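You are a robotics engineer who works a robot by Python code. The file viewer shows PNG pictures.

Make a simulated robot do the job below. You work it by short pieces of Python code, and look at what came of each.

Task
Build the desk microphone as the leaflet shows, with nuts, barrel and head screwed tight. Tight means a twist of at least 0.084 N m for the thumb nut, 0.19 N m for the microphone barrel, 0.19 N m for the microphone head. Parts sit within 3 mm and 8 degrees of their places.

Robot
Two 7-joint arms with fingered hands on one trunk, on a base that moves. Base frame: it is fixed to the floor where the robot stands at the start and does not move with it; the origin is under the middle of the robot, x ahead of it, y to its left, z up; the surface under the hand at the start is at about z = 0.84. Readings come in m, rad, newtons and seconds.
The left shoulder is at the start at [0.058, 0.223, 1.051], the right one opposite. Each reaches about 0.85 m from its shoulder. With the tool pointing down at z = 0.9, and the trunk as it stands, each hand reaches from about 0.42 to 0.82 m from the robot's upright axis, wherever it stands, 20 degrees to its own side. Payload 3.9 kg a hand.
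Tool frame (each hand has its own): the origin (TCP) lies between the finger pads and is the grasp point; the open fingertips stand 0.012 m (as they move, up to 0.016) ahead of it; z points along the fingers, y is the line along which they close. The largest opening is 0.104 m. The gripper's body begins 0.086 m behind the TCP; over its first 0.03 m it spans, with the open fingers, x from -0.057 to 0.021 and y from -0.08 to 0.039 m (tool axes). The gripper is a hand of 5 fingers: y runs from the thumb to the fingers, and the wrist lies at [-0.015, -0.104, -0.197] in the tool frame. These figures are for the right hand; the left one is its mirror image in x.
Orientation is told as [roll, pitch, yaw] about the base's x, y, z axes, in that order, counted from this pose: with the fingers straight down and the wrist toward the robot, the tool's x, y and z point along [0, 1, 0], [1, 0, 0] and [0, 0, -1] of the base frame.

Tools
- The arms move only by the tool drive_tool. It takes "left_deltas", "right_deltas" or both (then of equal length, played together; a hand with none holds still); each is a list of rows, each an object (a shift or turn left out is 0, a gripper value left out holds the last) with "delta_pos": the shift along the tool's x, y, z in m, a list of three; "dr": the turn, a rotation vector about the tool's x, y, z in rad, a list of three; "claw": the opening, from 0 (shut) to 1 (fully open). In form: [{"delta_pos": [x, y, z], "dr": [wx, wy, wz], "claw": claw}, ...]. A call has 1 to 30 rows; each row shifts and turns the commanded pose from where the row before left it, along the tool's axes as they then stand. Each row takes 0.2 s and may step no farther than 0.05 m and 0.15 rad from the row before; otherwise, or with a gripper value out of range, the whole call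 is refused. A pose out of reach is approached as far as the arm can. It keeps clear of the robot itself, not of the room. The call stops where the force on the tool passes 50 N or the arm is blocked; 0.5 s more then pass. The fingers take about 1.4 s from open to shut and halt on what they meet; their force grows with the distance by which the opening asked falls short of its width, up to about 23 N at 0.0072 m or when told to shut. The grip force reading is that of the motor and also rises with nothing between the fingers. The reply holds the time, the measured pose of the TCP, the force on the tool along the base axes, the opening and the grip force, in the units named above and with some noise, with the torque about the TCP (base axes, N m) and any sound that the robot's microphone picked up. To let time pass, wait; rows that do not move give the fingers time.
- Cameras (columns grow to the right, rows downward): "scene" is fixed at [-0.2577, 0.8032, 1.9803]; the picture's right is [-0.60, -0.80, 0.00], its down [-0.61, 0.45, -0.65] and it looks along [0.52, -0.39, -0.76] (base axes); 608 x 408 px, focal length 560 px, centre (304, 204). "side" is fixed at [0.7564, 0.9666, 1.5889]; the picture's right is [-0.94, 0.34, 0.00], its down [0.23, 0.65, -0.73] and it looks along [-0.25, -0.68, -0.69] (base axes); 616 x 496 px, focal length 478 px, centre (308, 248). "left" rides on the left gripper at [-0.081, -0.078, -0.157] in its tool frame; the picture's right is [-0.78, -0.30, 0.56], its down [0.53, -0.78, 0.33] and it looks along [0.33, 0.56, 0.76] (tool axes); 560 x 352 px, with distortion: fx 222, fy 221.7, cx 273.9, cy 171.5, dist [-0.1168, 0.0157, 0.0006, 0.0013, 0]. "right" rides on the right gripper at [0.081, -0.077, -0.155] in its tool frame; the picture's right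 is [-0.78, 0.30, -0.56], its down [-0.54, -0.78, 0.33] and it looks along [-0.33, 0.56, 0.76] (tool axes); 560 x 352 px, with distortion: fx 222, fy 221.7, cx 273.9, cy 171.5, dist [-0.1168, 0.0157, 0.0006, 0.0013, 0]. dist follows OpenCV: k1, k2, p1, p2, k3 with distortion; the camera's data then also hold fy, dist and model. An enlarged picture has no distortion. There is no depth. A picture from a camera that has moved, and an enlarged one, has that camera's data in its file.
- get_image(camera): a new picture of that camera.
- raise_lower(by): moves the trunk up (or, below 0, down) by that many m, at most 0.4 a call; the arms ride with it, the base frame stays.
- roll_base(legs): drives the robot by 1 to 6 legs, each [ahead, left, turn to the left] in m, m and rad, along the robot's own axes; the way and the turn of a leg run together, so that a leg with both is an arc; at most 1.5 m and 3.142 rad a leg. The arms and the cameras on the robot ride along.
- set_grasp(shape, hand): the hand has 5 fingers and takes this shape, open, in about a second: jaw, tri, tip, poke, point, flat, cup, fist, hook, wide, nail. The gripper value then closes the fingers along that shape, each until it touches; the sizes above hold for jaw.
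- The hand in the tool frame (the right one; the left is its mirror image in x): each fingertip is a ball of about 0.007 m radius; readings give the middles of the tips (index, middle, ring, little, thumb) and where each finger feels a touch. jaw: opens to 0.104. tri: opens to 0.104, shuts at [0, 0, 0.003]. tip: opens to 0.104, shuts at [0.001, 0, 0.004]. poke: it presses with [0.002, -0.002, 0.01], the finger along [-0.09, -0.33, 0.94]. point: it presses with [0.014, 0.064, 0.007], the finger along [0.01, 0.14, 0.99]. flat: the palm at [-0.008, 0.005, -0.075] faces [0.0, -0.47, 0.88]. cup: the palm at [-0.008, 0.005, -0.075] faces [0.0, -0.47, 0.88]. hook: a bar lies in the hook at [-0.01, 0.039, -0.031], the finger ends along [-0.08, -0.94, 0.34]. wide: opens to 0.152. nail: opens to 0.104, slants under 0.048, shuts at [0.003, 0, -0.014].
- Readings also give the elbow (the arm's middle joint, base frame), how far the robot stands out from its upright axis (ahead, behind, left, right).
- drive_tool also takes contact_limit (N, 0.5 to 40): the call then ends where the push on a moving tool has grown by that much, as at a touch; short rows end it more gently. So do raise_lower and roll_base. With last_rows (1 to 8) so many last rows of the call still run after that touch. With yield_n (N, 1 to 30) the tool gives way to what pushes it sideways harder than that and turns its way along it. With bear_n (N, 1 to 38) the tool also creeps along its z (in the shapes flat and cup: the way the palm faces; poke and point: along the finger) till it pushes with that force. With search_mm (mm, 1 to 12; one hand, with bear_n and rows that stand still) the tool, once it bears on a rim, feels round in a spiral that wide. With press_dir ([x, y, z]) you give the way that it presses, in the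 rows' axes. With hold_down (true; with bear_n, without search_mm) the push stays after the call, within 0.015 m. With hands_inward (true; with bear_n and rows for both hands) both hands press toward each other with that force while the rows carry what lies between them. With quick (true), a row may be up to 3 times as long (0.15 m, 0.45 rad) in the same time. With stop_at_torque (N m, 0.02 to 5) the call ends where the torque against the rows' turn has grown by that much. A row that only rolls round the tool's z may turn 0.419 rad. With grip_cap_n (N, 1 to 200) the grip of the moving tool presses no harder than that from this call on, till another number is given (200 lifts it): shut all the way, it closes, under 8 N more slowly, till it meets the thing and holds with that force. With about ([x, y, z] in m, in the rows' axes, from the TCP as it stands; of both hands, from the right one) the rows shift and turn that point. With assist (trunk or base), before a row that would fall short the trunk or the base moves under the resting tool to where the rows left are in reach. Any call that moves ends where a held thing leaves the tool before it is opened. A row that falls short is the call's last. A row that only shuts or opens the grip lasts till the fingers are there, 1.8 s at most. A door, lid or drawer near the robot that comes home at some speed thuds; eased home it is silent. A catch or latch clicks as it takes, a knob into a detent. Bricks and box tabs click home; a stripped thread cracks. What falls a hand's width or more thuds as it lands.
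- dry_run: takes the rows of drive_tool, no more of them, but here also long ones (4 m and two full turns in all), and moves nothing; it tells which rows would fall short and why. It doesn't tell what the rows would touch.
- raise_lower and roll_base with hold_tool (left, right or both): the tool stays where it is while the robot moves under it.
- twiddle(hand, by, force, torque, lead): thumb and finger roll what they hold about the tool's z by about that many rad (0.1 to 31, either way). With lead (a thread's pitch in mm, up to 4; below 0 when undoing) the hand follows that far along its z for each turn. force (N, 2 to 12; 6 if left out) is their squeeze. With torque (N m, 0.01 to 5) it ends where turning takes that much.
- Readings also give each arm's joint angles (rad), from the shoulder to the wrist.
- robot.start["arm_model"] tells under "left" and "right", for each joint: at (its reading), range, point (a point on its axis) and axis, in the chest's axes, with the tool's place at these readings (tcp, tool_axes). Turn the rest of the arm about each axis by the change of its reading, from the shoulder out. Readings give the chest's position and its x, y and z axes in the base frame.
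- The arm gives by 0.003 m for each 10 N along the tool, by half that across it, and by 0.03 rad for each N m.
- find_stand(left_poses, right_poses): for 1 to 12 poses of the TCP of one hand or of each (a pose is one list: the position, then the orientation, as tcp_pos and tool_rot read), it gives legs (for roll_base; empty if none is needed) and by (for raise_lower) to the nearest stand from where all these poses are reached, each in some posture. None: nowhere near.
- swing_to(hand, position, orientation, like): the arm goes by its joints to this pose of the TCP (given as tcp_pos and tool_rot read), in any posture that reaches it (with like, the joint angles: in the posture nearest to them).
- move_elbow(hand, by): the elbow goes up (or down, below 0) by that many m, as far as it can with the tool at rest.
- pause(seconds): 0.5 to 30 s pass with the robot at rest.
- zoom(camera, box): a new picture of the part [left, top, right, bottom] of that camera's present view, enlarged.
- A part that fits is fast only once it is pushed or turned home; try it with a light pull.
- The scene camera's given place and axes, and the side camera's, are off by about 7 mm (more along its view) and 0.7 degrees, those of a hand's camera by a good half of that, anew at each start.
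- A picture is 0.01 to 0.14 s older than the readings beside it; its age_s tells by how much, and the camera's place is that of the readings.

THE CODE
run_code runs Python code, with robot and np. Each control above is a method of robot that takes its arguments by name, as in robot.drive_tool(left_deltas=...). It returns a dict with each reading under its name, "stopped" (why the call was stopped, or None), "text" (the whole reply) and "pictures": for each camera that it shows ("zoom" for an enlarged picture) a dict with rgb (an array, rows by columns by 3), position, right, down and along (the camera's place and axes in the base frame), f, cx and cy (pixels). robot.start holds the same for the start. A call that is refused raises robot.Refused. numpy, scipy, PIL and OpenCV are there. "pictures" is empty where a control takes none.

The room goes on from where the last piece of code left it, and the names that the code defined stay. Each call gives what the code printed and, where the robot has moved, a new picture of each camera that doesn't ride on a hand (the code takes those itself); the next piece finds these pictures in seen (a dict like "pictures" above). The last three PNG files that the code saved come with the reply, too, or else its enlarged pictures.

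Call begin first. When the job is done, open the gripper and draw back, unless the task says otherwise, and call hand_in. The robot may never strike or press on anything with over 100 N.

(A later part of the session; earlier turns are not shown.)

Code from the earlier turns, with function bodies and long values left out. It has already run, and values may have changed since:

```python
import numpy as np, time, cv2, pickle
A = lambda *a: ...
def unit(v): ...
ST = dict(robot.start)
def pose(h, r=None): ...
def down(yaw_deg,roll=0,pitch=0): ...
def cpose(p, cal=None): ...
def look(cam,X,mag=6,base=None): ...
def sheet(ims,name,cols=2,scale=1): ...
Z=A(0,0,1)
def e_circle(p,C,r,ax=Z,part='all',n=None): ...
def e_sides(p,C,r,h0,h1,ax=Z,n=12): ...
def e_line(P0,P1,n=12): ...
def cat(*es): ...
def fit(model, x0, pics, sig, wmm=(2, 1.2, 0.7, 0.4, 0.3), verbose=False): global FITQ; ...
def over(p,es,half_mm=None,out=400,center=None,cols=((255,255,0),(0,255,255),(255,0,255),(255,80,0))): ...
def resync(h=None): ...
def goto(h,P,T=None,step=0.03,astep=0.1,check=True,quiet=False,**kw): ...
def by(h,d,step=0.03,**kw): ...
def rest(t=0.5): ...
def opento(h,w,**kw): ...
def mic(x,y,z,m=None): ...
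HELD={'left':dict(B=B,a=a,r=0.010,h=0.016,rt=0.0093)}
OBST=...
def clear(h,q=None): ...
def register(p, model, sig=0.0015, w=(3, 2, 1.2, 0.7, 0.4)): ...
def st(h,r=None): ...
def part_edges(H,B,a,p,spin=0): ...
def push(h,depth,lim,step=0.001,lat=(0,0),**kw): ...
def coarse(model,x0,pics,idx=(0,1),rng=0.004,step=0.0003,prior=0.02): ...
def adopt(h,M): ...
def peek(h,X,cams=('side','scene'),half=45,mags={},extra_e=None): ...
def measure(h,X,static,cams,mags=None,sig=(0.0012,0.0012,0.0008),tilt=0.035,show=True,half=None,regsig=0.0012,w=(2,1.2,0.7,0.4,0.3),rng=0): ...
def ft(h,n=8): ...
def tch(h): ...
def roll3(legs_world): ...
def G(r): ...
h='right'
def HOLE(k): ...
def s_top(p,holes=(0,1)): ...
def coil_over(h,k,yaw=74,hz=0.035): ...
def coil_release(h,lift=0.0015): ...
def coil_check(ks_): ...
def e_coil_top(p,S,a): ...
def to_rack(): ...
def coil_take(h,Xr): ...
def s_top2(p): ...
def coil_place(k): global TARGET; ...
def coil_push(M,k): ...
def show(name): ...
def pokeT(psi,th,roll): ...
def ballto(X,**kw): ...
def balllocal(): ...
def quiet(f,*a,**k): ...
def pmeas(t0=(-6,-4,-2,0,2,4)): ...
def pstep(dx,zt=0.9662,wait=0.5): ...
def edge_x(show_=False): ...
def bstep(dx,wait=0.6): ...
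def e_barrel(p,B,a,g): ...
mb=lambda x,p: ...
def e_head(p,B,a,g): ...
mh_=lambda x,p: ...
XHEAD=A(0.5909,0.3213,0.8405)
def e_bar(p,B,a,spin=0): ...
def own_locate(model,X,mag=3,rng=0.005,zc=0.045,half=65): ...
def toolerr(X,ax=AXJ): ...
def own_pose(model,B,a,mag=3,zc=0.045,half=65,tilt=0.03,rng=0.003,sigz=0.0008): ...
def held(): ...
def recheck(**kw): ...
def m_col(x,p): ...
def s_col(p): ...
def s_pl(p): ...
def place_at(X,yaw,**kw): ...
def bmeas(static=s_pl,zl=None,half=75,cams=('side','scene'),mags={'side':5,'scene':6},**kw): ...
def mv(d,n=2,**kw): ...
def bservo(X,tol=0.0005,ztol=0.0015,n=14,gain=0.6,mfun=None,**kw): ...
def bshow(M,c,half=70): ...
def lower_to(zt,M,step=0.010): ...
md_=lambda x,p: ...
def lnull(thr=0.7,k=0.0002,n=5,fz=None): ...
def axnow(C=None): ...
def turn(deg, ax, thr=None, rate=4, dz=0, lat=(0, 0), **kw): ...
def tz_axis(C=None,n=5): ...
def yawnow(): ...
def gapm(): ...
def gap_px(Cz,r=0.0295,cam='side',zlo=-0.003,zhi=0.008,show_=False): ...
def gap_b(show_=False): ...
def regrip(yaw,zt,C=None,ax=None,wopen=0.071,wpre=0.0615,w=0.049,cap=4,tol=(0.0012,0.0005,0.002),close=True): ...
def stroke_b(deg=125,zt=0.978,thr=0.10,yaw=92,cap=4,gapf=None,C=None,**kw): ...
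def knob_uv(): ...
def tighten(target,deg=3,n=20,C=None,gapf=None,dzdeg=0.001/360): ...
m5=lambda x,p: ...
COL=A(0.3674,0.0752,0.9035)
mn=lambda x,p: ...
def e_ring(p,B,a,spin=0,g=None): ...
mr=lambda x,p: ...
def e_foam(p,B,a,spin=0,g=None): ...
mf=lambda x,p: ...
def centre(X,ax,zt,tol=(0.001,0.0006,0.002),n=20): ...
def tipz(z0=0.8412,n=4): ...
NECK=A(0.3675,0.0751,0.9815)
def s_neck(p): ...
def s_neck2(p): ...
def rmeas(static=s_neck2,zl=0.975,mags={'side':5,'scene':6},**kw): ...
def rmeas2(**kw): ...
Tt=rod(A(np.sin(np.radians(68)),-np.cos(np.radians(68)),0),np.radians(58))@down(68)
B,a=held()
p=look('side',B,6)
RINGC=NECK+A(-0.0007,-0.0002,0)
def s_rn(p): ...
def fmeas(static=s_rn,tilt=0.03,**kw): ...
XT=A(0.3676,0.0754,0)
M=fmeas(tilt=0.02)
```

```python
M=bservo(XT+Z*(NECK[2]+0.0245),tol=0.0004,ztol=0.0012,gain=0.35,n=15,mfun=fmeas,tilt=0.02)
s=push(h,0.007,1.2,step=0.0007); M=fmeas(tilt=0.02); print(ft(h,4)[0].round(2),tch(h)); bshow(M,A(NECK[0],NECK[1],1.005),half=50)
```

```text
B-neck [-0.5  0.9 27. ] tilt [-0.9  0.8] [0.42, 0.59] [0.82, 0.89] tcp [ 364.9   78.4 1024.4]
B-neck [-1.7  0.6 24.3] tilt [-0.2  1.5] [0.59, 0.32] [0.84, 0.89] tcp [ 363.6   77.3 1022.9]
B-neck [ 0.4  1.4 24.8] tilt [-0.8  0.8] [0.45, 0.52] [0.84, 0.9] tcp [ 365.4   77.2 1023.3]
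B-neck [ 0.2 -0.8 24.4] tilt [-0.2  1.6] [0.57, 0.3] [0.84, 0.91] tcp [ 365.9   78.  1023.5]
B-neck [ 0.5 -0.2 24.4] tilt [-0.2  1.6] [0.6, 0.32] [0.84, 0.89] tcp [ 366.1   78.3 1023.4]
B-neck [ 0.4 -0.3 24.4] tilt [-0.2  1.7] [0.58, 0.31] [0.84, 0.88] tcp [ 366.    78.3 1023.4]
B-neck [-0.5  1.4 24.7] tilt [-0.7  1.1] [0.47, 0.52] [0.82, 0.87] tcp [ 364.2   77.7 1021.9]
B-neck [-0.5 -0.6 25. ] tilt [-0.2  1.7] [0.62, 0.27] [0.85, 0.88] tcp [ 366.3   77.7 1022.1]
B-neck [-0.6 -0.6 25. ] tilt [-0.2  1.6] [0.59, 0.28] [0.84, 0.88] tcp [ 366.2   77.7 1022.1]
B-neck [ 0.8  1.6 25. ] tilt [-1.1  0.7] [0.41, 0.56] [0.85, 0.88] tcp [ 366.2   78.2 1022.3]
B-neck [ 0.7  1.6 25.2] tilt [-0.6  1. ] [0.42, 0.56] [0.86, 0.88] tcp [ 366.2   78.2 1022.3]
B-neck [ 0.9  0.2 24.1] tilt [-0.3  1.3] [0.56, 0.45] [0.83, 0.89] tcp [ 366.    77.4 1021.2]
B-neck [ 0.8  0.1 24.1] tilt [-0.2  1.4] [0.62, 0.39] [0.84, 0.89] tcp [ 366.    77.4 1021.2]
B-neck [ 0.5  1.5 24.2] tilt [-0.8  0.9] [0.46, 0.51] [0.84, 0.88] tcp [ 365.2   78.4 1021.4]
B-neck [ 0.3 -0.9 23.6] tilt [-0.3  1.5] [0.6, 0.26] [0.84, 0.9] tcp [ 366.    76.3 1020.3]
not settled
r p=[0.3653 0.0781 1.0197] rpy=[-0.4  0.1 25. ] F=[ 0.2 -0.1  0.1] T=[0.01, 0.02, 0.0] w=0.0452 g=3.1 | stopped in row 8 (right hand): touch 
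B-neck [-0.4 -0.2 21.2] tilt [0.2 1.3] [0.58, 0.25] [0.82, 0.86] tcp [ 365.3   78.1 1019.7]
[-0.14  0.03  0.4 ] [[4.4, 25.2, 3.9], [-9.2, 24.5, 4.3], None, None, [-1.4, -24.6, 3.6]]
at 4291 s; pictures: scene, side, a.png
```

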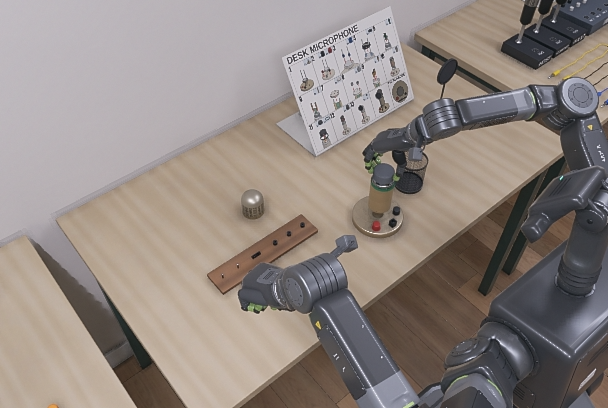

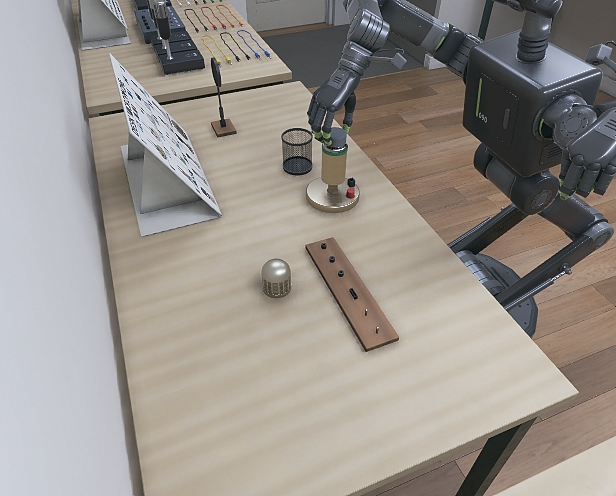

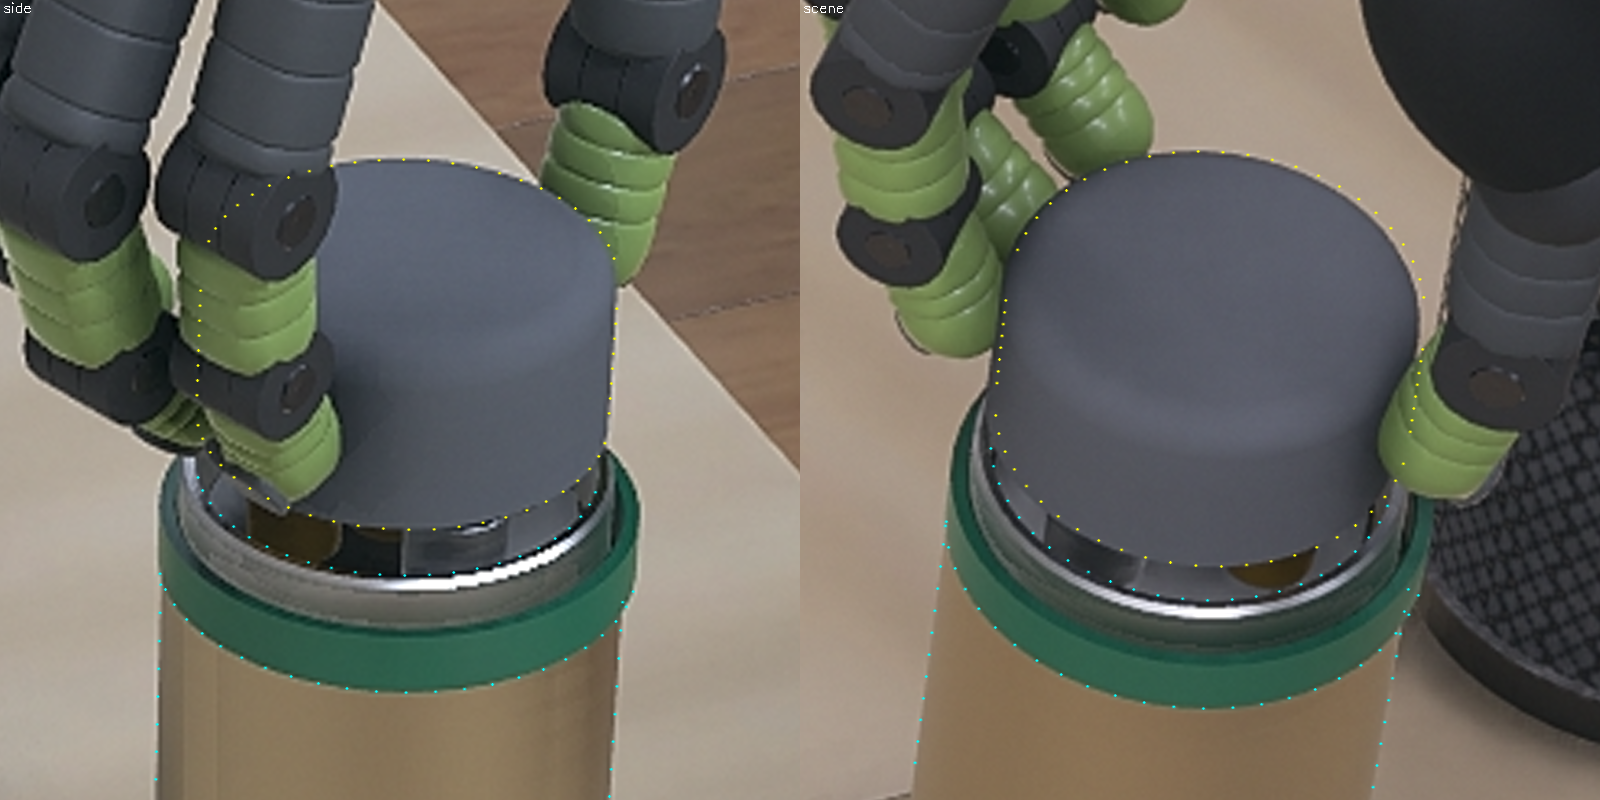

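```python
opento(h,0.052); opento(h,0.066); rest(); G(by(h,A(0,0,0.04),step=0.006,contact_limit=2)); G(by(h,A(0,-0.05,0.065),step=0.02))
def foam_now():
    pn=[register(look(c,mic(0,0,0.985),6),s_rn,0.0012) for c in('side','scene')]
    def mf2(x,p):
        a=unit(A(x[3],x[4],1)); B=x[:3]
        return cat(e_circle(p,B,0.0259,a,'near'),e_sides(p,B,0.0259,0.002,0.017,a,10),e_circle(p,B+a*x[5],x[6],a,'far'))
    x0=coarse(mf2,A(NECK[0],NECK[1],1.0027,0,0,0.022,0.0252),pn,(0,1),0.002)
    x=fit(mf2,x0,pn,[0.001,0.001,0.001,0.02,0.02,0.002,0.001],(1.5,1,0.7,0.4,0.3)); print(((x[:3]-NECK)*1000).round(1),np.degrees(x[3:5]).round(1),x[5:].round(4),FITQ,[(p['reg']*1000).round(1) for p in pn])
    sheet([over(p,[mf2(x,p),s_rn(p)],45,800,center=mic(0,0,1.0)) for p in pn],'a.png',2); return x
XFN=foam_now()
```

```text
r p=[0.3665 0.0766 1.0574] rpy=[-0.4  0.1 24.9] F=[-0.2  0.5 -0.3] T=[0.02, 0.01, 0.0] w=0.066 g=0.0 
r p=[0.365  0.0279 1.1227] rpy=[-0.4  0.1 24.9] F=[0.3 0.2 0.1] T=[-0.02, -0.01, -0.01] w=0.0661 g=0.1 
[ 0.1  0.7 21.2] [ 0.3 -0.1] [0.0225 0.0247] [0.94, 0.85] [array([-0.1, -0.2, -0.1]), array([ 0. , -0. , -0.3])]
at 4298 s; pictures: scene, side, a.png
```

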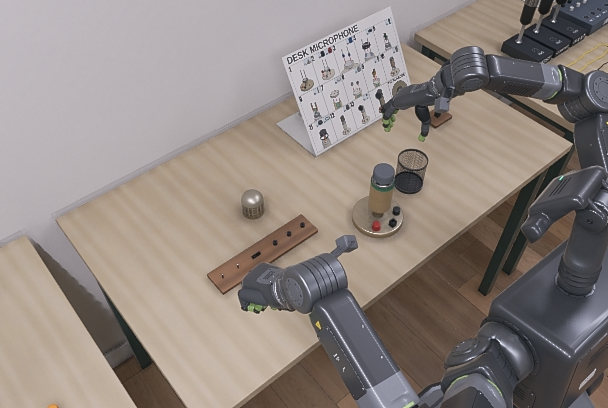

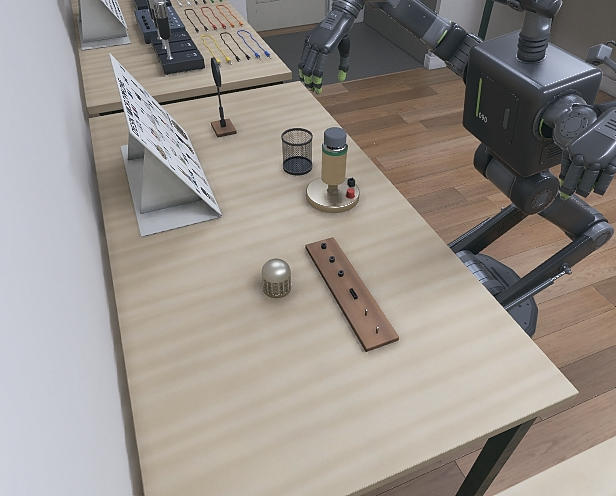

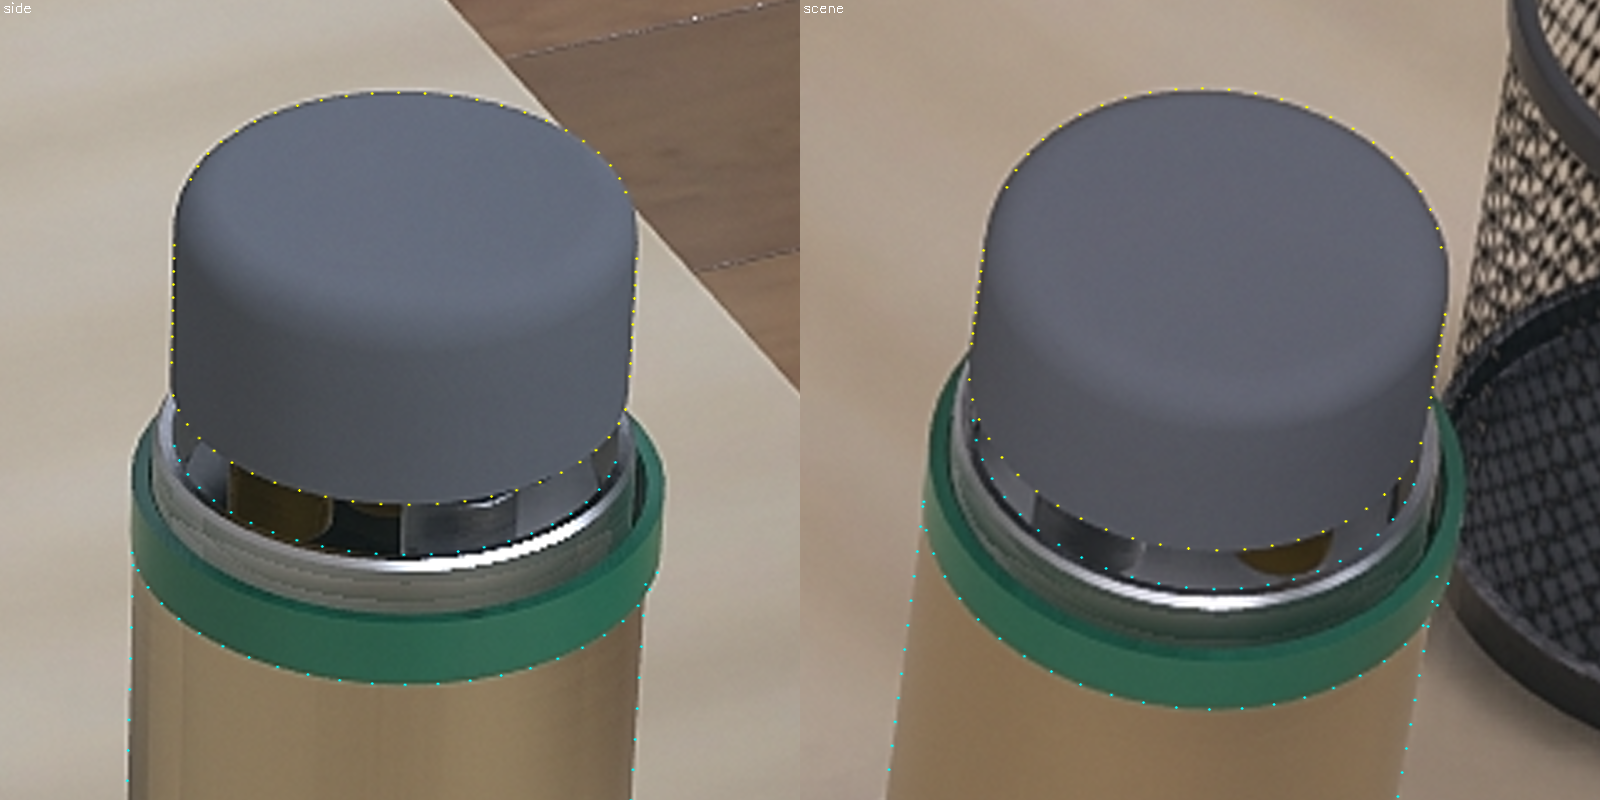

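```python
OBST['mic']=[A(0.3675,0.0751,1.03),0.027]; OBST.pop('barrel',None)
GH=A(0.0297,0.0427,0.0302)
def e_hd(p,B,a,spin=0): return e_head(p,B,a,GH)
r=roll3([(-0.14,0.40,0.15)]); resync(); print(st(h)); OBST.pop('head',None)
opento(h,0.082)
G(goto(h,XHEAD+Z*0.16,down(30))); G(goto(h,XHEAD+Z*0.095,down(30),step=0.015)); print(ST['right_joint angles'],clear(h))
x,im=own_locate(e_hd,XHEAD,mag=3,zc=0.035,half=55,rng=0.005); print(x.round(4),FITQ)
sheet([im]+peek(h,XHEAD+Z*0.06,('side','scene'),half=70,mags={'side':4,'scene':5}),'a.png',3)
```

```text
base [-0.1366, 0.3966, 0.135] None 
r p=[0.4048 0.411  1.1221] rpy=[-0.3  0.1 32.2] F=[-0.2  0.  -0.3] T=[-0.01, -0.01, -0.03] w=0.0661 g=0.0
r p=[0.5912 0.3229 1.    ] rpy=[ 0.1  0.2 30.2] F=[-0.2 -0.3 -0.2] T=[0.0, 0.07, 0.03] w=0.0827 g=0.0 
r p=[0.5912 0.3205 0.9352] rpy=[ 0.   0.2 30.1] F=[ 0.4  0.4 -0.4] T=[0.01, -0.02, -0.03] w=0.0827 g=0.0 
[1.934, 0.485, -1.684, 1.007, 1.639, -1.011, 0.152] mic 35mm
[0.5894 0.323  0.8403] [0.56]
at 4307 s; pictures: scene, side, a.png
```

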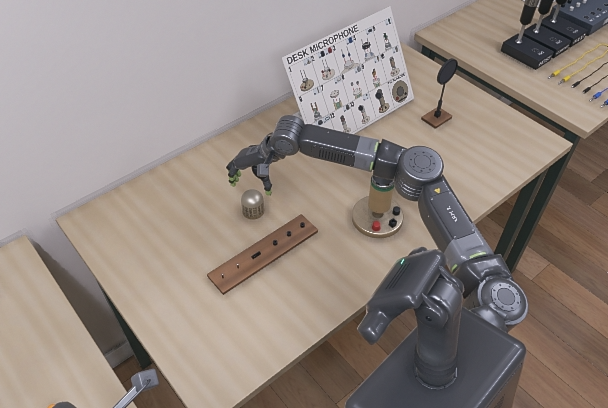

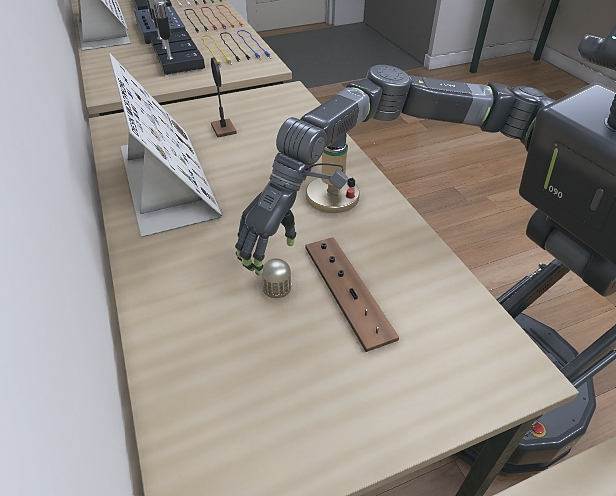

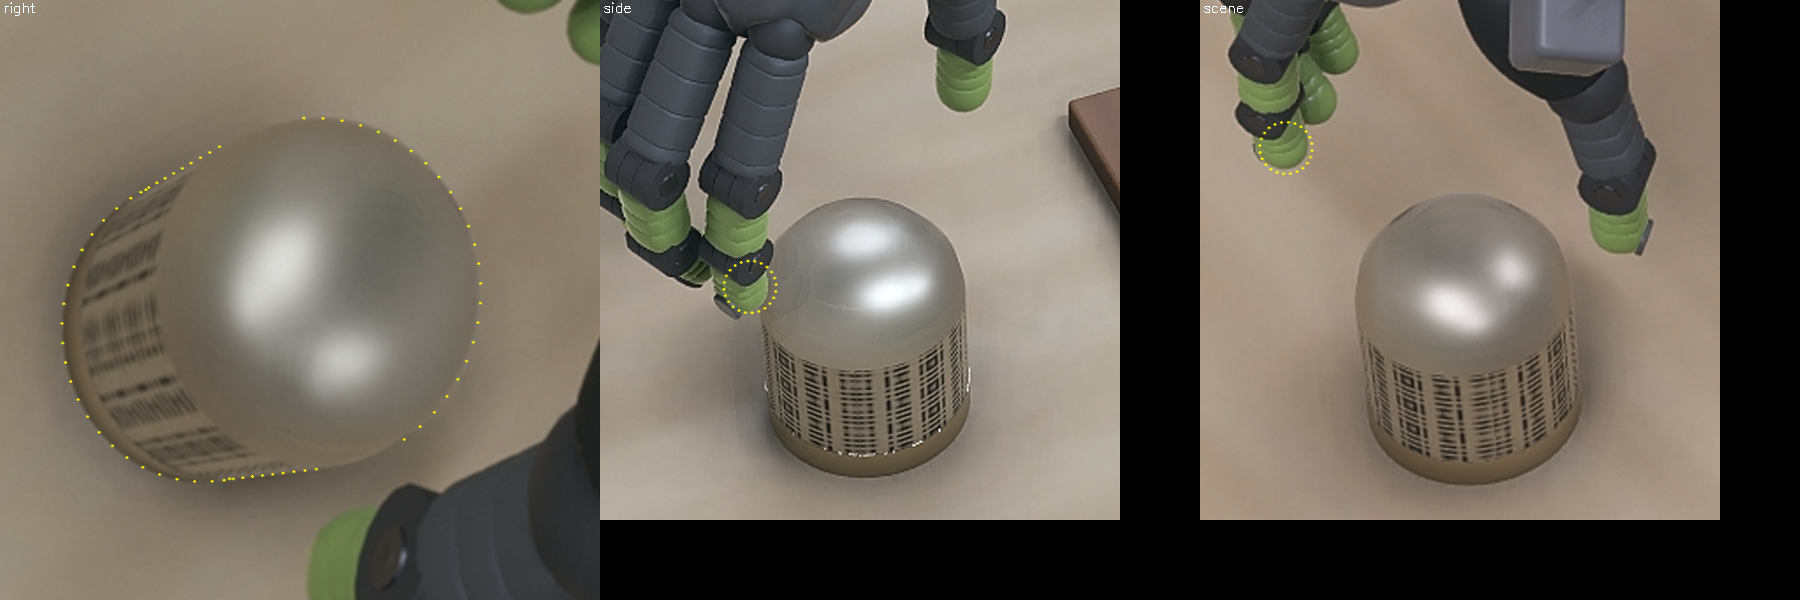

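```python
G(goto(h,XHEAD+Z*0.17,down(30),step=0.02))
r=roll3([(-0.13,0.60,0.0)]); resync(); print(st(h),clear(h))
G(goto(h,XHEAD+Z*0.17,down(20),step=0.02)); print(clear(h))
G(goto(h,XHEAD+Z*0.095,down(20),step=0.015)); print(ST['right_joint angles'],ST['right_elbow'],clear(h))
x,im=own_locate(e_hd,XHEAD,mag=3,zc=0.035,half=55,rng=0.005); print(x.round(4),FITQ)
sheet([im]+peek(h,XHEAD+Z*0.06,('side','scene'),half=70,mags={'side':4,'scene':5}),'a.png',3)
```

```text
r p=[0.592  0.3209 1.0108] rpy=[ 0.1  0.2 30.2] F=[0.8 1.  0.6] T=[-0.01, 0.0, -0.03] w=0.0827 g=0.0 
base [-0.1323, 0.5976, 0.002] None 
r p=[0.5819 0.4284 1.0115] rpy=[-0.2 -0.1 22.3] F=[-0.2  0.  -0. ] T=[0.01, 0.01, 0.05] w=0.0827 g=0.0 mic 172mm
r p=[0.5907 0.3204 1.0089] rpy=[ 0.  0. 20.] F=[-0.2 -0.6 -0.5] T=[0.01, 0.02, 0.0] w=0.0827 g=0.0 
mic 134mm
r p=[0.5903 0.3197 0.9349] rpy=[ 0.  0. 20.] F=[-0.1  0.9  0. ] T=[-0.02, 0.04, 0.02] w=0.0827 g=0.0 
[1.904, 0.611, -1.606, 0.89, 1.684, -1.054, -0.077] [0.2048, 0.2046, 1.0921] mic 97mm
[0.5902 0.322  0.8405] [0.64]
at 4317 s; pictures: scene, side, a.png
```

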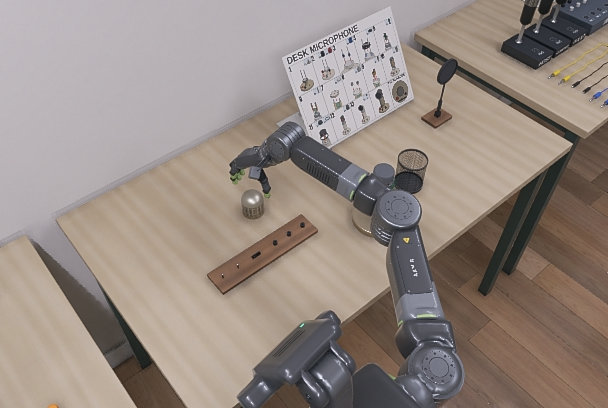

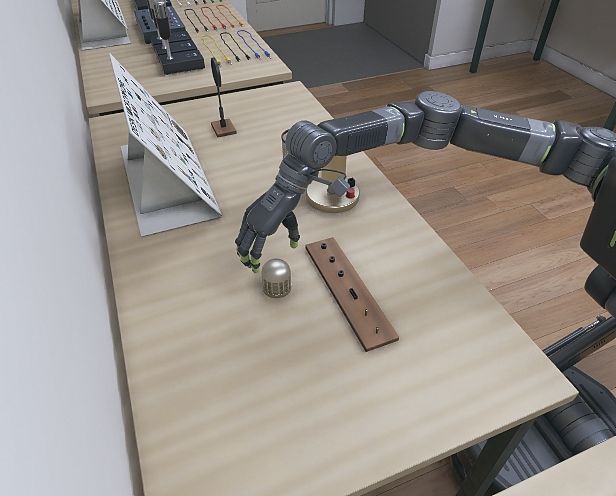

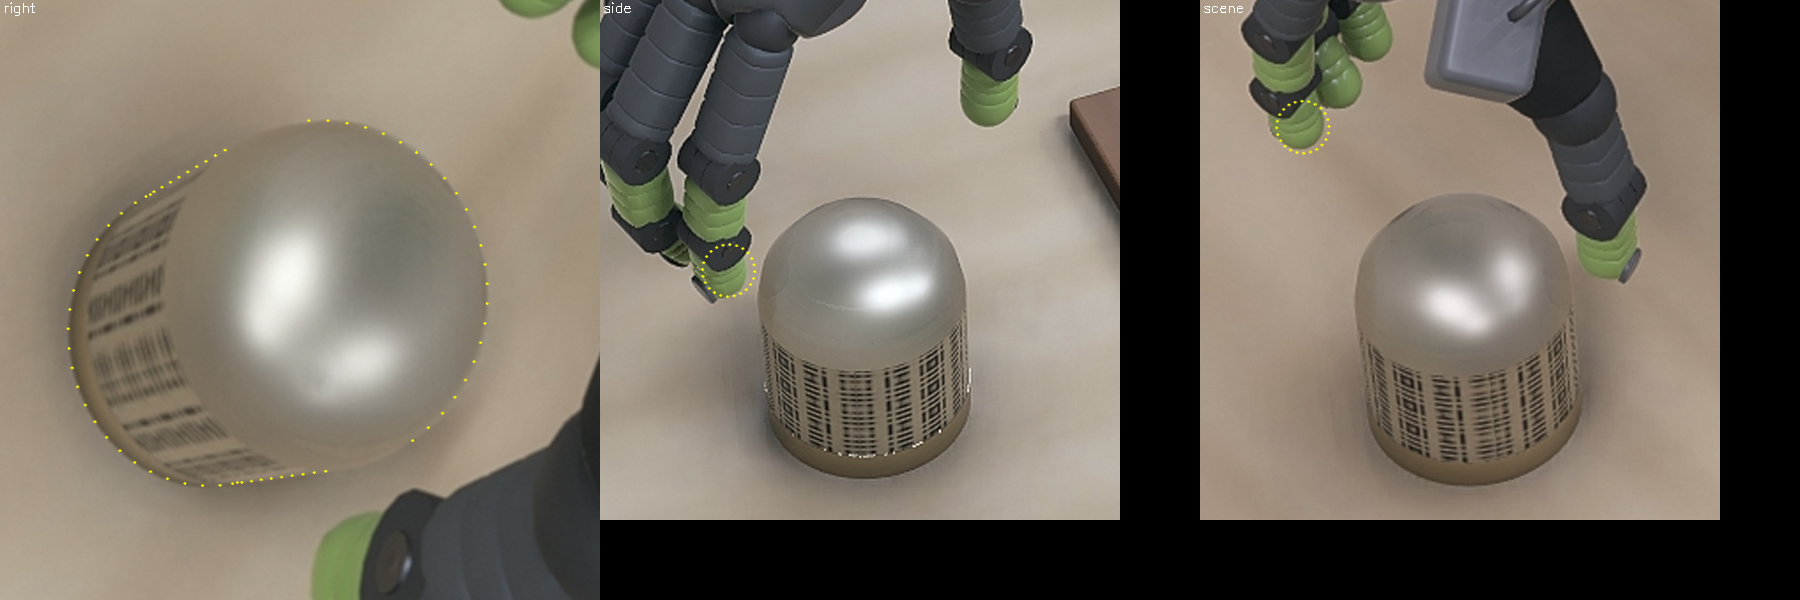

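```python
XH0=x.copy()
def e_hd2(p,B,a,spin=0,g=None):
    rb,hb,rg,hg,hc,rd=GH2 if g is None else g; a=unit(a); C=B+a*hc; o,_=cpose(p)
    v=unit(o-C); dd=np.linalg.norm(o-C); u=unit(a-v*(a@v)); w=np.cross(v,u); t=np.linspace(-1.3,1.3,24); rr=rd*np.sqrt(1-(rd/dd)**2)
    P=C+v*rd*rd/dd+rr*(np.outer(np.cos(t),u)+np.outer(np.sin(t),w)); Tn=-np.outer(np.sin(t),u)+np.outer(np.cos(t),w)
    return cat(e_circle(p,B,rb,a,'near',64),e_sides(p,B,rb,0.001,hb-0.001,a,4),e_sides(p,B,rg,hb+0.003,hg,a,10),(P,Tn))
pics2=[look(c,XHEAD+Z*0.035,6) for c in('side','scene')]
mh_=lambda x,p:e_hd2(p,x[:3],Z,g=x[3:])
x=fit(mh_,A(*XHEAD,0.0297,0.008,0.0292,0.043,0.043,0.030),pics2,[0.001,0.001,0.0005,0.0007,0.0005,0.001,0.0005,0.002,0.001],(1,0.7,0.5,0.4,0.3)); print(x.round(4),FITQ); GH2=x[3:]
ims=[over(p,[mh_(x,p)],48,600) for p in pics2]
T=down(20); AXH=A(-0.0025,0.001,0)
G(goto(h,A(XH0[0],XH0[1],0.8765)-T@AXH,T,step=0.008,contact_limit=2.5)); rest(); print(clear(h))
x,im=own_locate(e_hd2,XH0,mag=3,zc=0.035,half=55,rng=0.003); print(x.round(4),FITQ); XH0=(x+XH0)/2
print(centre(XH0,AXH,0.8762,tol=(0.0012,0.0007,0.0015)))
opento(h,0.062); opento(h,0.049,grip_cap_n=7); rest(1.0); print(st(h),tch(h))
x,im0=own_locate(e_hd2,XH0,mag=3,zc=0.035,half=55,rng=0.003); print(x.round(4),FITQ)
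P,T=pose(h); HELD[h]=dict(B=T.T@(x-P),a=T.T@Z,r=0.030,h=0.073,model=e_hd2); print(HELD[h]['B'].round(4))
sheet(ims+[im0],'a.png',3)
```

```text
[0.5909 0.3214 0.8408 0.03   0.008  0.0295 0.043  0.0424 0.0301] [0.82, 0.8]
r p=[0.5873 0.3239 0.8779] rpy=[ 0.  0. 20.] F=[ 0.5 -0.2  0.5] T=[0.02, 0.02, -0.03] w=0.0827 g=0.1 
mic 79mm
[0.5912 0.3216 0.8409] [0.45]
(3, array([ 0.5, -0.4, -0.4]))
r p=[0.5894 0.3235 0.8758] rpy=[ 0.  0. 20.] F=[0.2 0.  0. ] T=[0.03, 0.01, 0.02] w=0.0525 g=7.0 [[4.2, 29.1, 3.5], [-9.8, 28.0, 4.0], None, None, [-0.5, -29.3, 3.1]]
[0.5906 0.3229 0.8407] [0.34]
[-0.001   0.001   0.0351]
at 4328 s; pictures: scene, side, a.png
```

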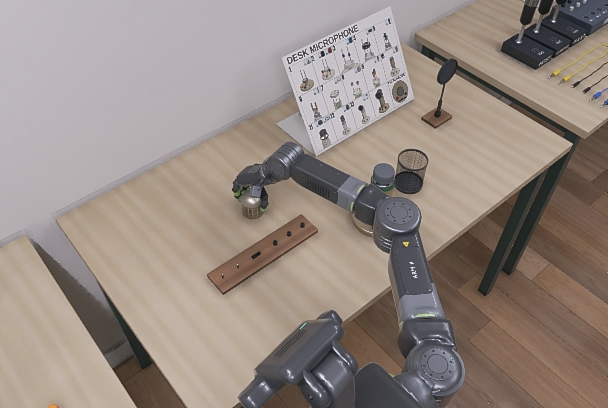

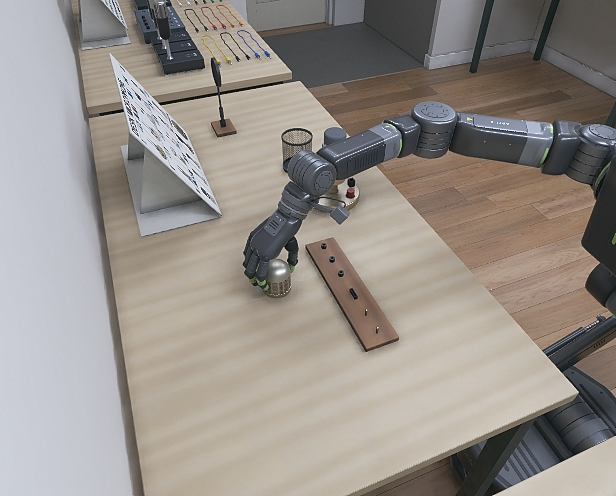

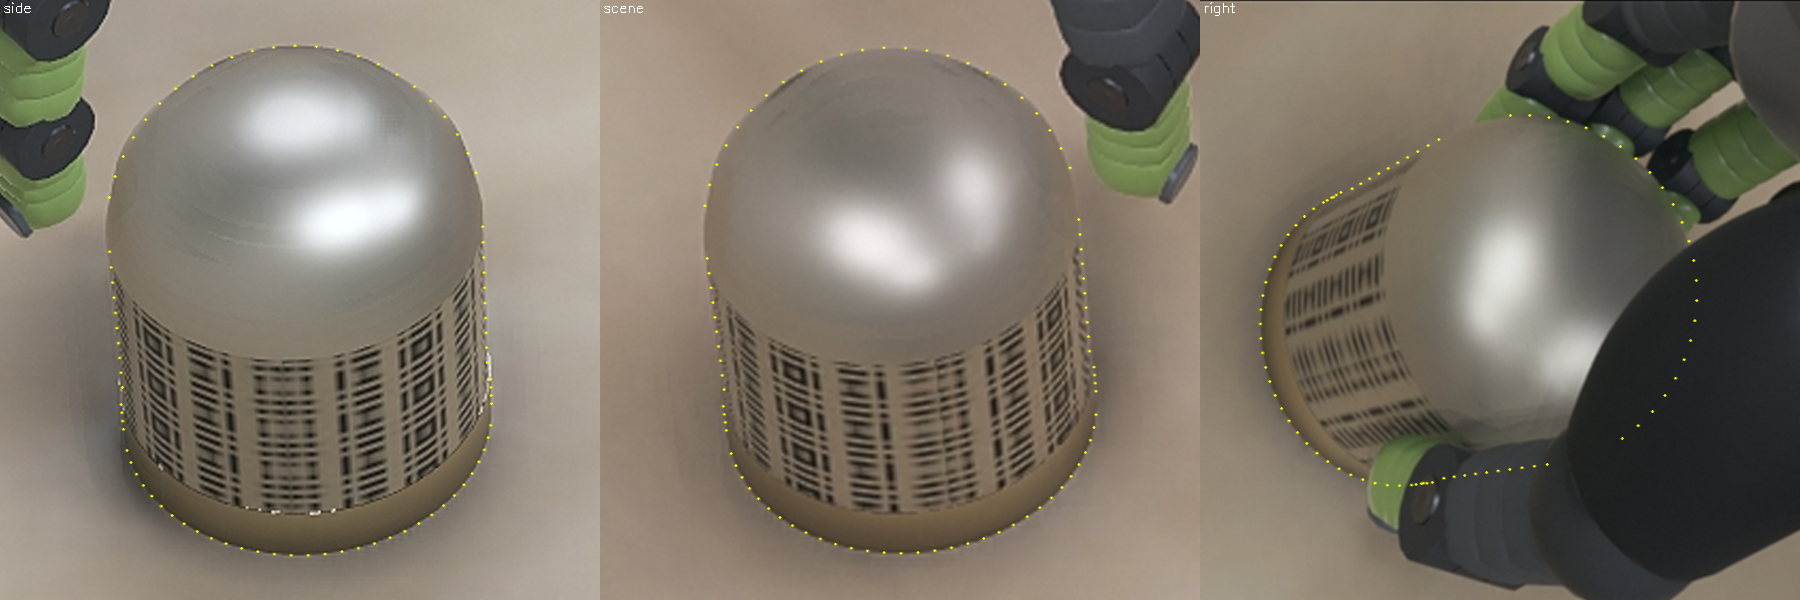

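```python
mv(A(0,0,0.015),n=5); rest(); print(ft(h,5)[0].round(2),tch(h)); im1=recheck(zc=0.035,half=55,sigz=0.001,tilt=0.02)
G(by(h,A(0,0,0.10),step=0.015)); G(goto(h,A(0.43,0.44,1.125),down(40),step=0.02,astep=0.06)); print(tch(h),ST['right_joint angles'],clear(h))
r=roll3([(-0.175,0.085,0.0)]); resync(); print(st(h),tch(h))
im2=recheck(zc=0.035,half=55,sigz=0.001,tilt=0.02); print(HELD[h]['B'].round(4),np.degrees(HELD[h]['a'][:2]).round(1))
place_at(NECK+Z*0.09,40,step=0.015,astep=0.05); place_at(NECK+Z*0.055,40,step=0.006); rest()
def hmeas(static=s_rn,tilt=0.03,zl=0.99,rng=0.002,**kw):
    M=measure(h,A(NECK[0],NECK[1],zl),static,('side','scene'),{'side':4.5,'scene':5},half=60,rng=rng,tilt=tilt,**kw)
    print('B-neck',((M['B']-NECK)*1000).round(1),'tilt',np.degrees(M['a'][:2]).round(1),M['q'],M['regq'],'tcp',(pose(h)[0]*1000).round(1)); return M
M=hmeas(rng=0.003); bshow(M,A(NECK[0],NECK[1],1.035),half=70)
```

```text
[-0.03 -0.12 -0.89] [[3.7, 30.0, 3.8], [-9.7, 28.8, 4.5], None, None, [-0.9, -28.5, 2.7]]
in hand: shift [-3.1  1.3 -0.2] tilt change [0.5 0.4 0. ] [0.31]
r p=[0.5883 0.3234 0.9919] rpy=[ 0.  0. 20.] F=[-0.6  0.2 -0.9] T=[0.03, 0.03, 0.01] w=0.0524 g=7.0 
r p=[0.4306 0.441  1.1268] rpy=[-0.1  0.  39.7] F=[-0.3 -1.2 -0.8] T=[0.02, -0.01, -0.01] w=0.0524 g=6.9 
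[[5.0, 28.8, 4.1], [-11.2, 29.3, 3.4], None, None, [-0.9, -29.5, 3.3]] [2.215, 0.686, -1.45, 1.379, 1.826, -1.403, 0.091] mic 198mm
base [-0.1769, 0.0915, 0.004] None 
r p=[ 0.3868 -0.0685  1.1268] rpy=[ 0.1  0.  39.7] F=[-0.1  0.1 -0.7] T=[-0.01, -0.01, -0.02] w=0.0524 g=7.0 [[5.4, 28.9, 4.0], [-11.3, 29.4, 3.6], None, None, [-0.5, -29.2, 2.9]]
in hand: shift [ 2.7 -0.5 -0.1] tilt change [0.7 0.6 0. ] [0.48]
[-0.0014  0.0017  0.0347] [1.2 1. ]
r p=[0.3649 0.0751 1.1054] rpy=[ 1.3 -1.  40.1] F=[-0.3 -0.4 -0.9] T=[-0.04, -0.03, -0.04] w=0.0519 g=6.6 
r p=[0.3665 0.0741 1.0682] rpy=[ 1.3 -1.  40.1] F=[ 0.5 -0.1 -0.8] T=[0.01, -0.01, 0.01] w=0.0519 g=6.8 
B-neck [ 1.4 -1.5 53.7] tilt [-0.4 -0.9] [0.66, 0.66] [0.83, 0.84] tcp [ 366.4   74.2 1068.3]
at 4346 s; pictures: scene, side, a.png
```

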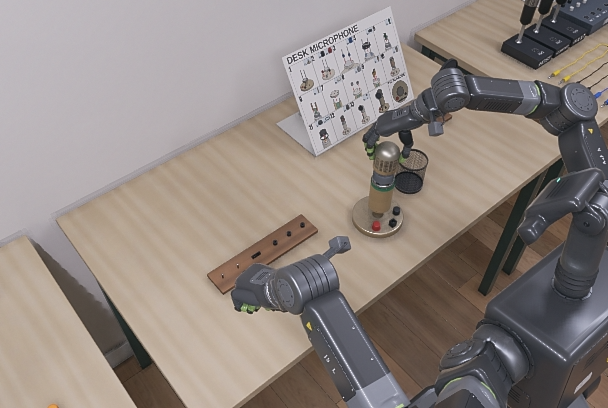

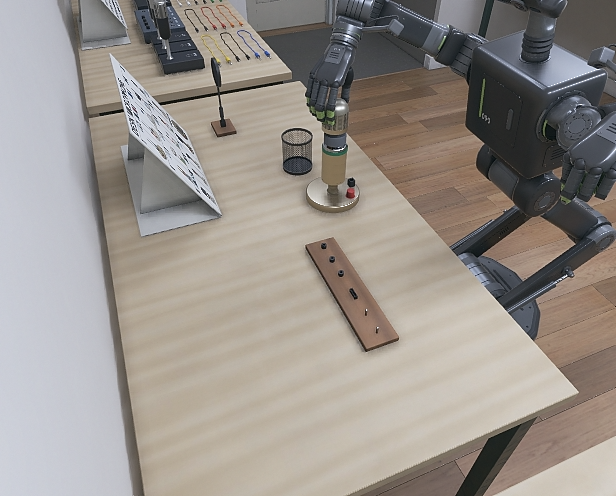

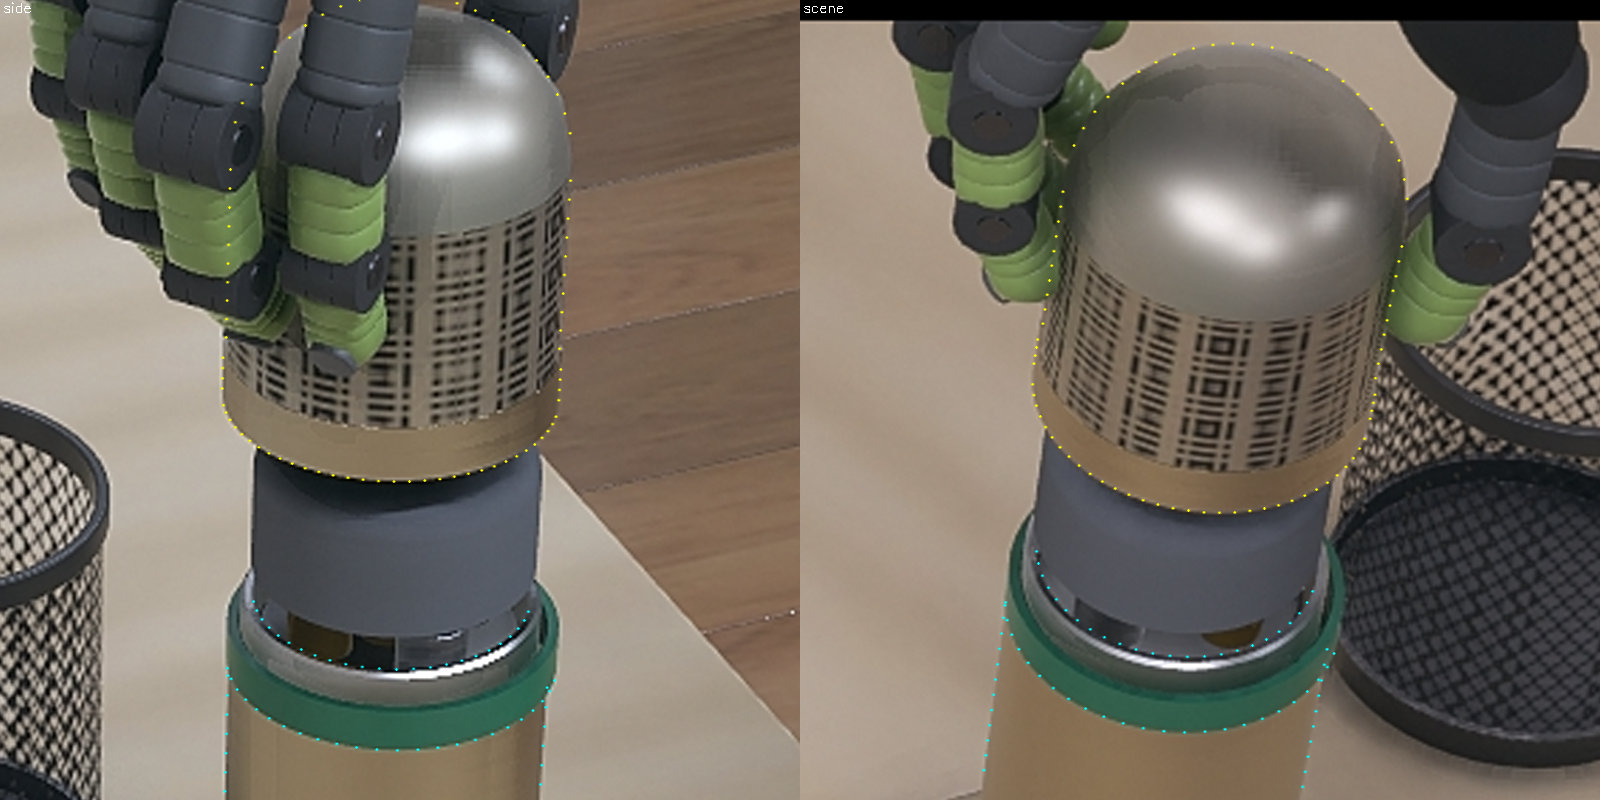

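```python
adopt(h,M); place_at(NECK+Z*0.052,40,step=0.003,quiet=True); rest(); M=hmeas(); adopt(h,M)
XT=A(NECK[0]+0.0001,NECK[1]+0.0004,0)
M=bservo(XT+Z*(NECK[2]+0.048),tol=0.0005,ztol=0.0015,gain=0.4,n=20,mfun=hmeas,tilt=0.02); print(st(h))
s=push(h,0.013,1.2,step=0.001); M=hmeas(tilt=0.02); print(ft(h,4)[0].round(2)); bshow(M,A(NECK[0],NECK[1],1.025),half=65)
```

```text
B-neck [-0.5  0.4 50.5] tilt [-0.1  0. ] [0.67, 0.64] [0.83, 0.85] tcp [ 363.9   76.9 1066.4]
B-neck [-0.5  0.4 50.4] tilt [-0.1 -0. ] [0.66, 0.67] [0.84, 0.85] tcp [ 363.9   77.  1066.4]
B-neck [ 0.9  0.4 49.9] tilt [-0.2 -0. ] [0.65, 0.69] [0.84, 0.85] tcp [ 365.6   76.9 1065.4]
B-neck [ 0.2 -0.8 48.5] tilt [-0. -0.] [0.64, 0.62] [0.84, 0.85] tcp [ 365.2   77.5 1064. ]
B-neck [ 0.   0.5 48. ] tilt [ 0.  -0.1] [0.65, 0.7] [0.83, 0.84] tcp [ 364.9   77.4 1063.7]
r p=[0.3649 0.0774 1.0637] rpy=[ 1.  -0.1 39.9] F=[-0.   0.1 -0.8] T=[0.0, -0.01, 0.04] w=0.0519 g=7.7
r p=[0.3657 0.078  1.0496] rpy=[ 1.  -0.1 39.9] F=[-0.2 -0.1 -0.5] T=[0.01, 0.01, -0.02] w=0.0525 g=6.5 | None 
B-neck [ 0.5  1.9 35.9] tilt [ 1.  -1.2] [0.61, 0.7] [0.84, 0.85] tcp [ 365.7   78.  1049.6]
[ 0.09 -0.04 -0.42]
at 4357 s; pictures: scene, side, a.png
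```

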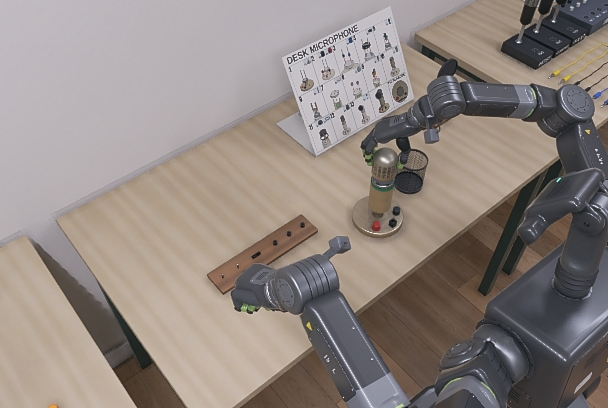

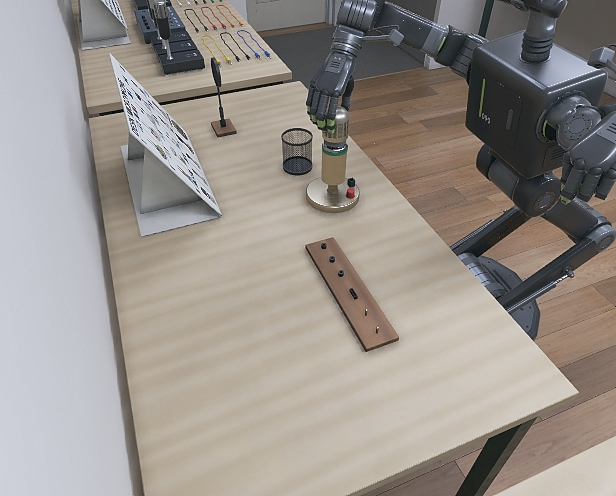

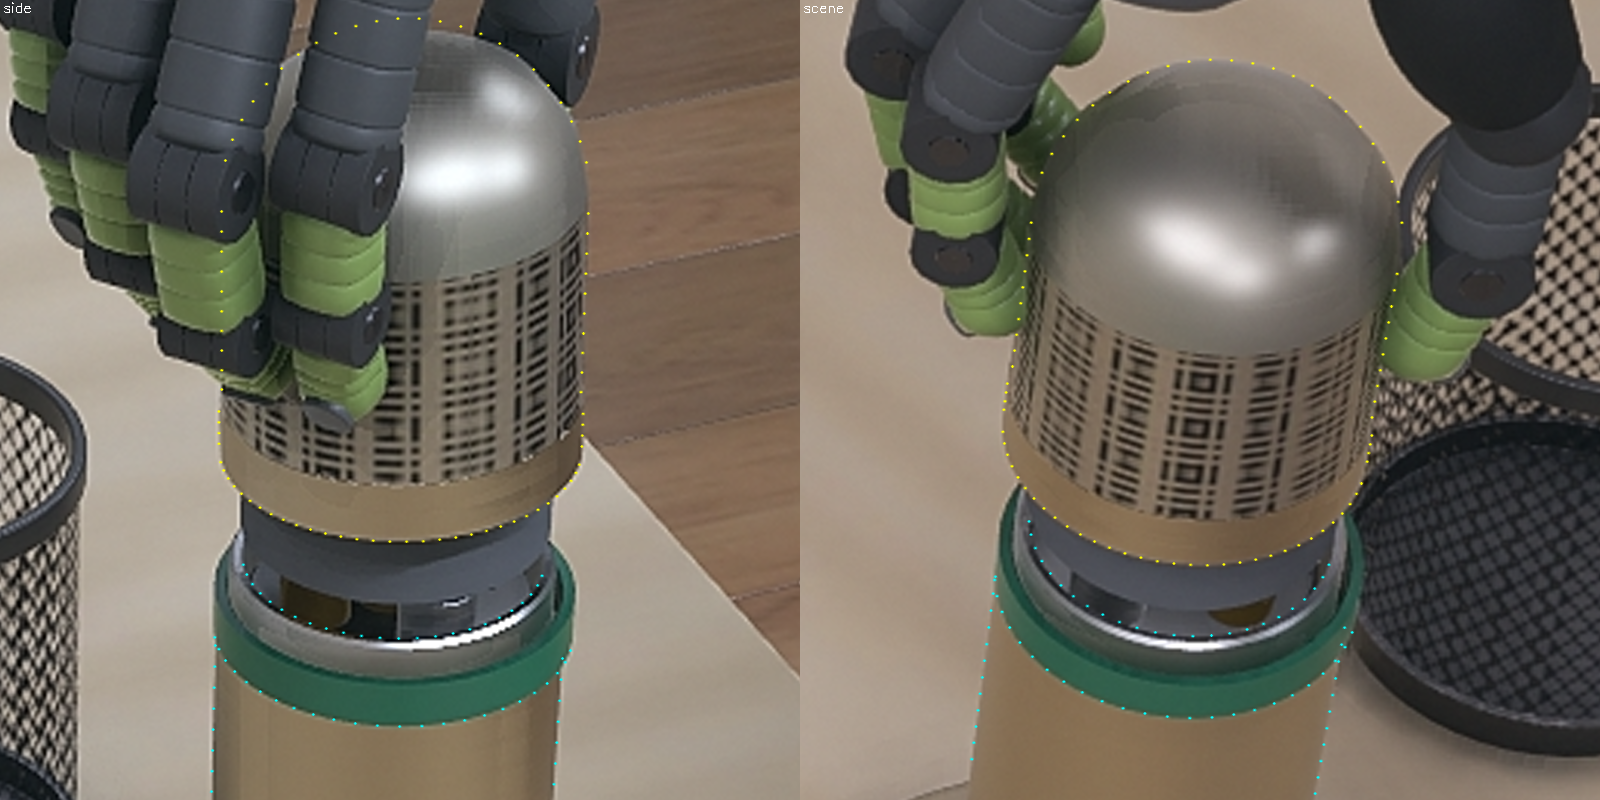

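```python
def e_hd3(p,B,a,spin=0):
    rb,hb,rg,hg,hc,rd=GH2; a=unit(a)
    return cat(e_circle(p,B,rb,a,'near',64),e_sides(p,B,rb,0.001,0.009,a,6),e_sides(p,B,rg,0.013,0.043,a,16))
HELD[h]['model']=e_hd3
for i in range(3): rest(); M=hmeas(tilt=0.012)
print(ft(h,6)[0].round(2),tch(h))
sheet([over(p,[part_edges(HELD[h],M['B'],M['a'],p),e_circle(p,XFN[:3],0.0259,Z,'near')],42,900,center=A(NECK[0],NECK[1],1.008)) for p in M['pics']],'a.png',2)
```

```text
B-neck [ 0.6  1.5 35.9] tilt [ 0.4 -0.3] [0.64, 0.65] [0.84, 0.84] tcp [ 365.7   78.  1049.7]
B-neck [ 0.6  1.5 35.9] tilt [ 0.5 -0.3] [0.63, 0.65] [0.84, 0.84] tcp [ 365.7   78.  1049.7]
B-neck [ 0.6  1.5 35.9] tilt [ 0.4 -0.3] [0.64, 0.64] [0.85, 0.84] tcp [ 365.7   78.  1049.7]
[ 0.02 -0.14 -0.73] [[3.8, 28.8, 3.5], [-11.2, 29.1, 4.0], None, None, [0.0, -29.3, 3.1]]
at 4360 s; pictures: scene, side, a.png
```

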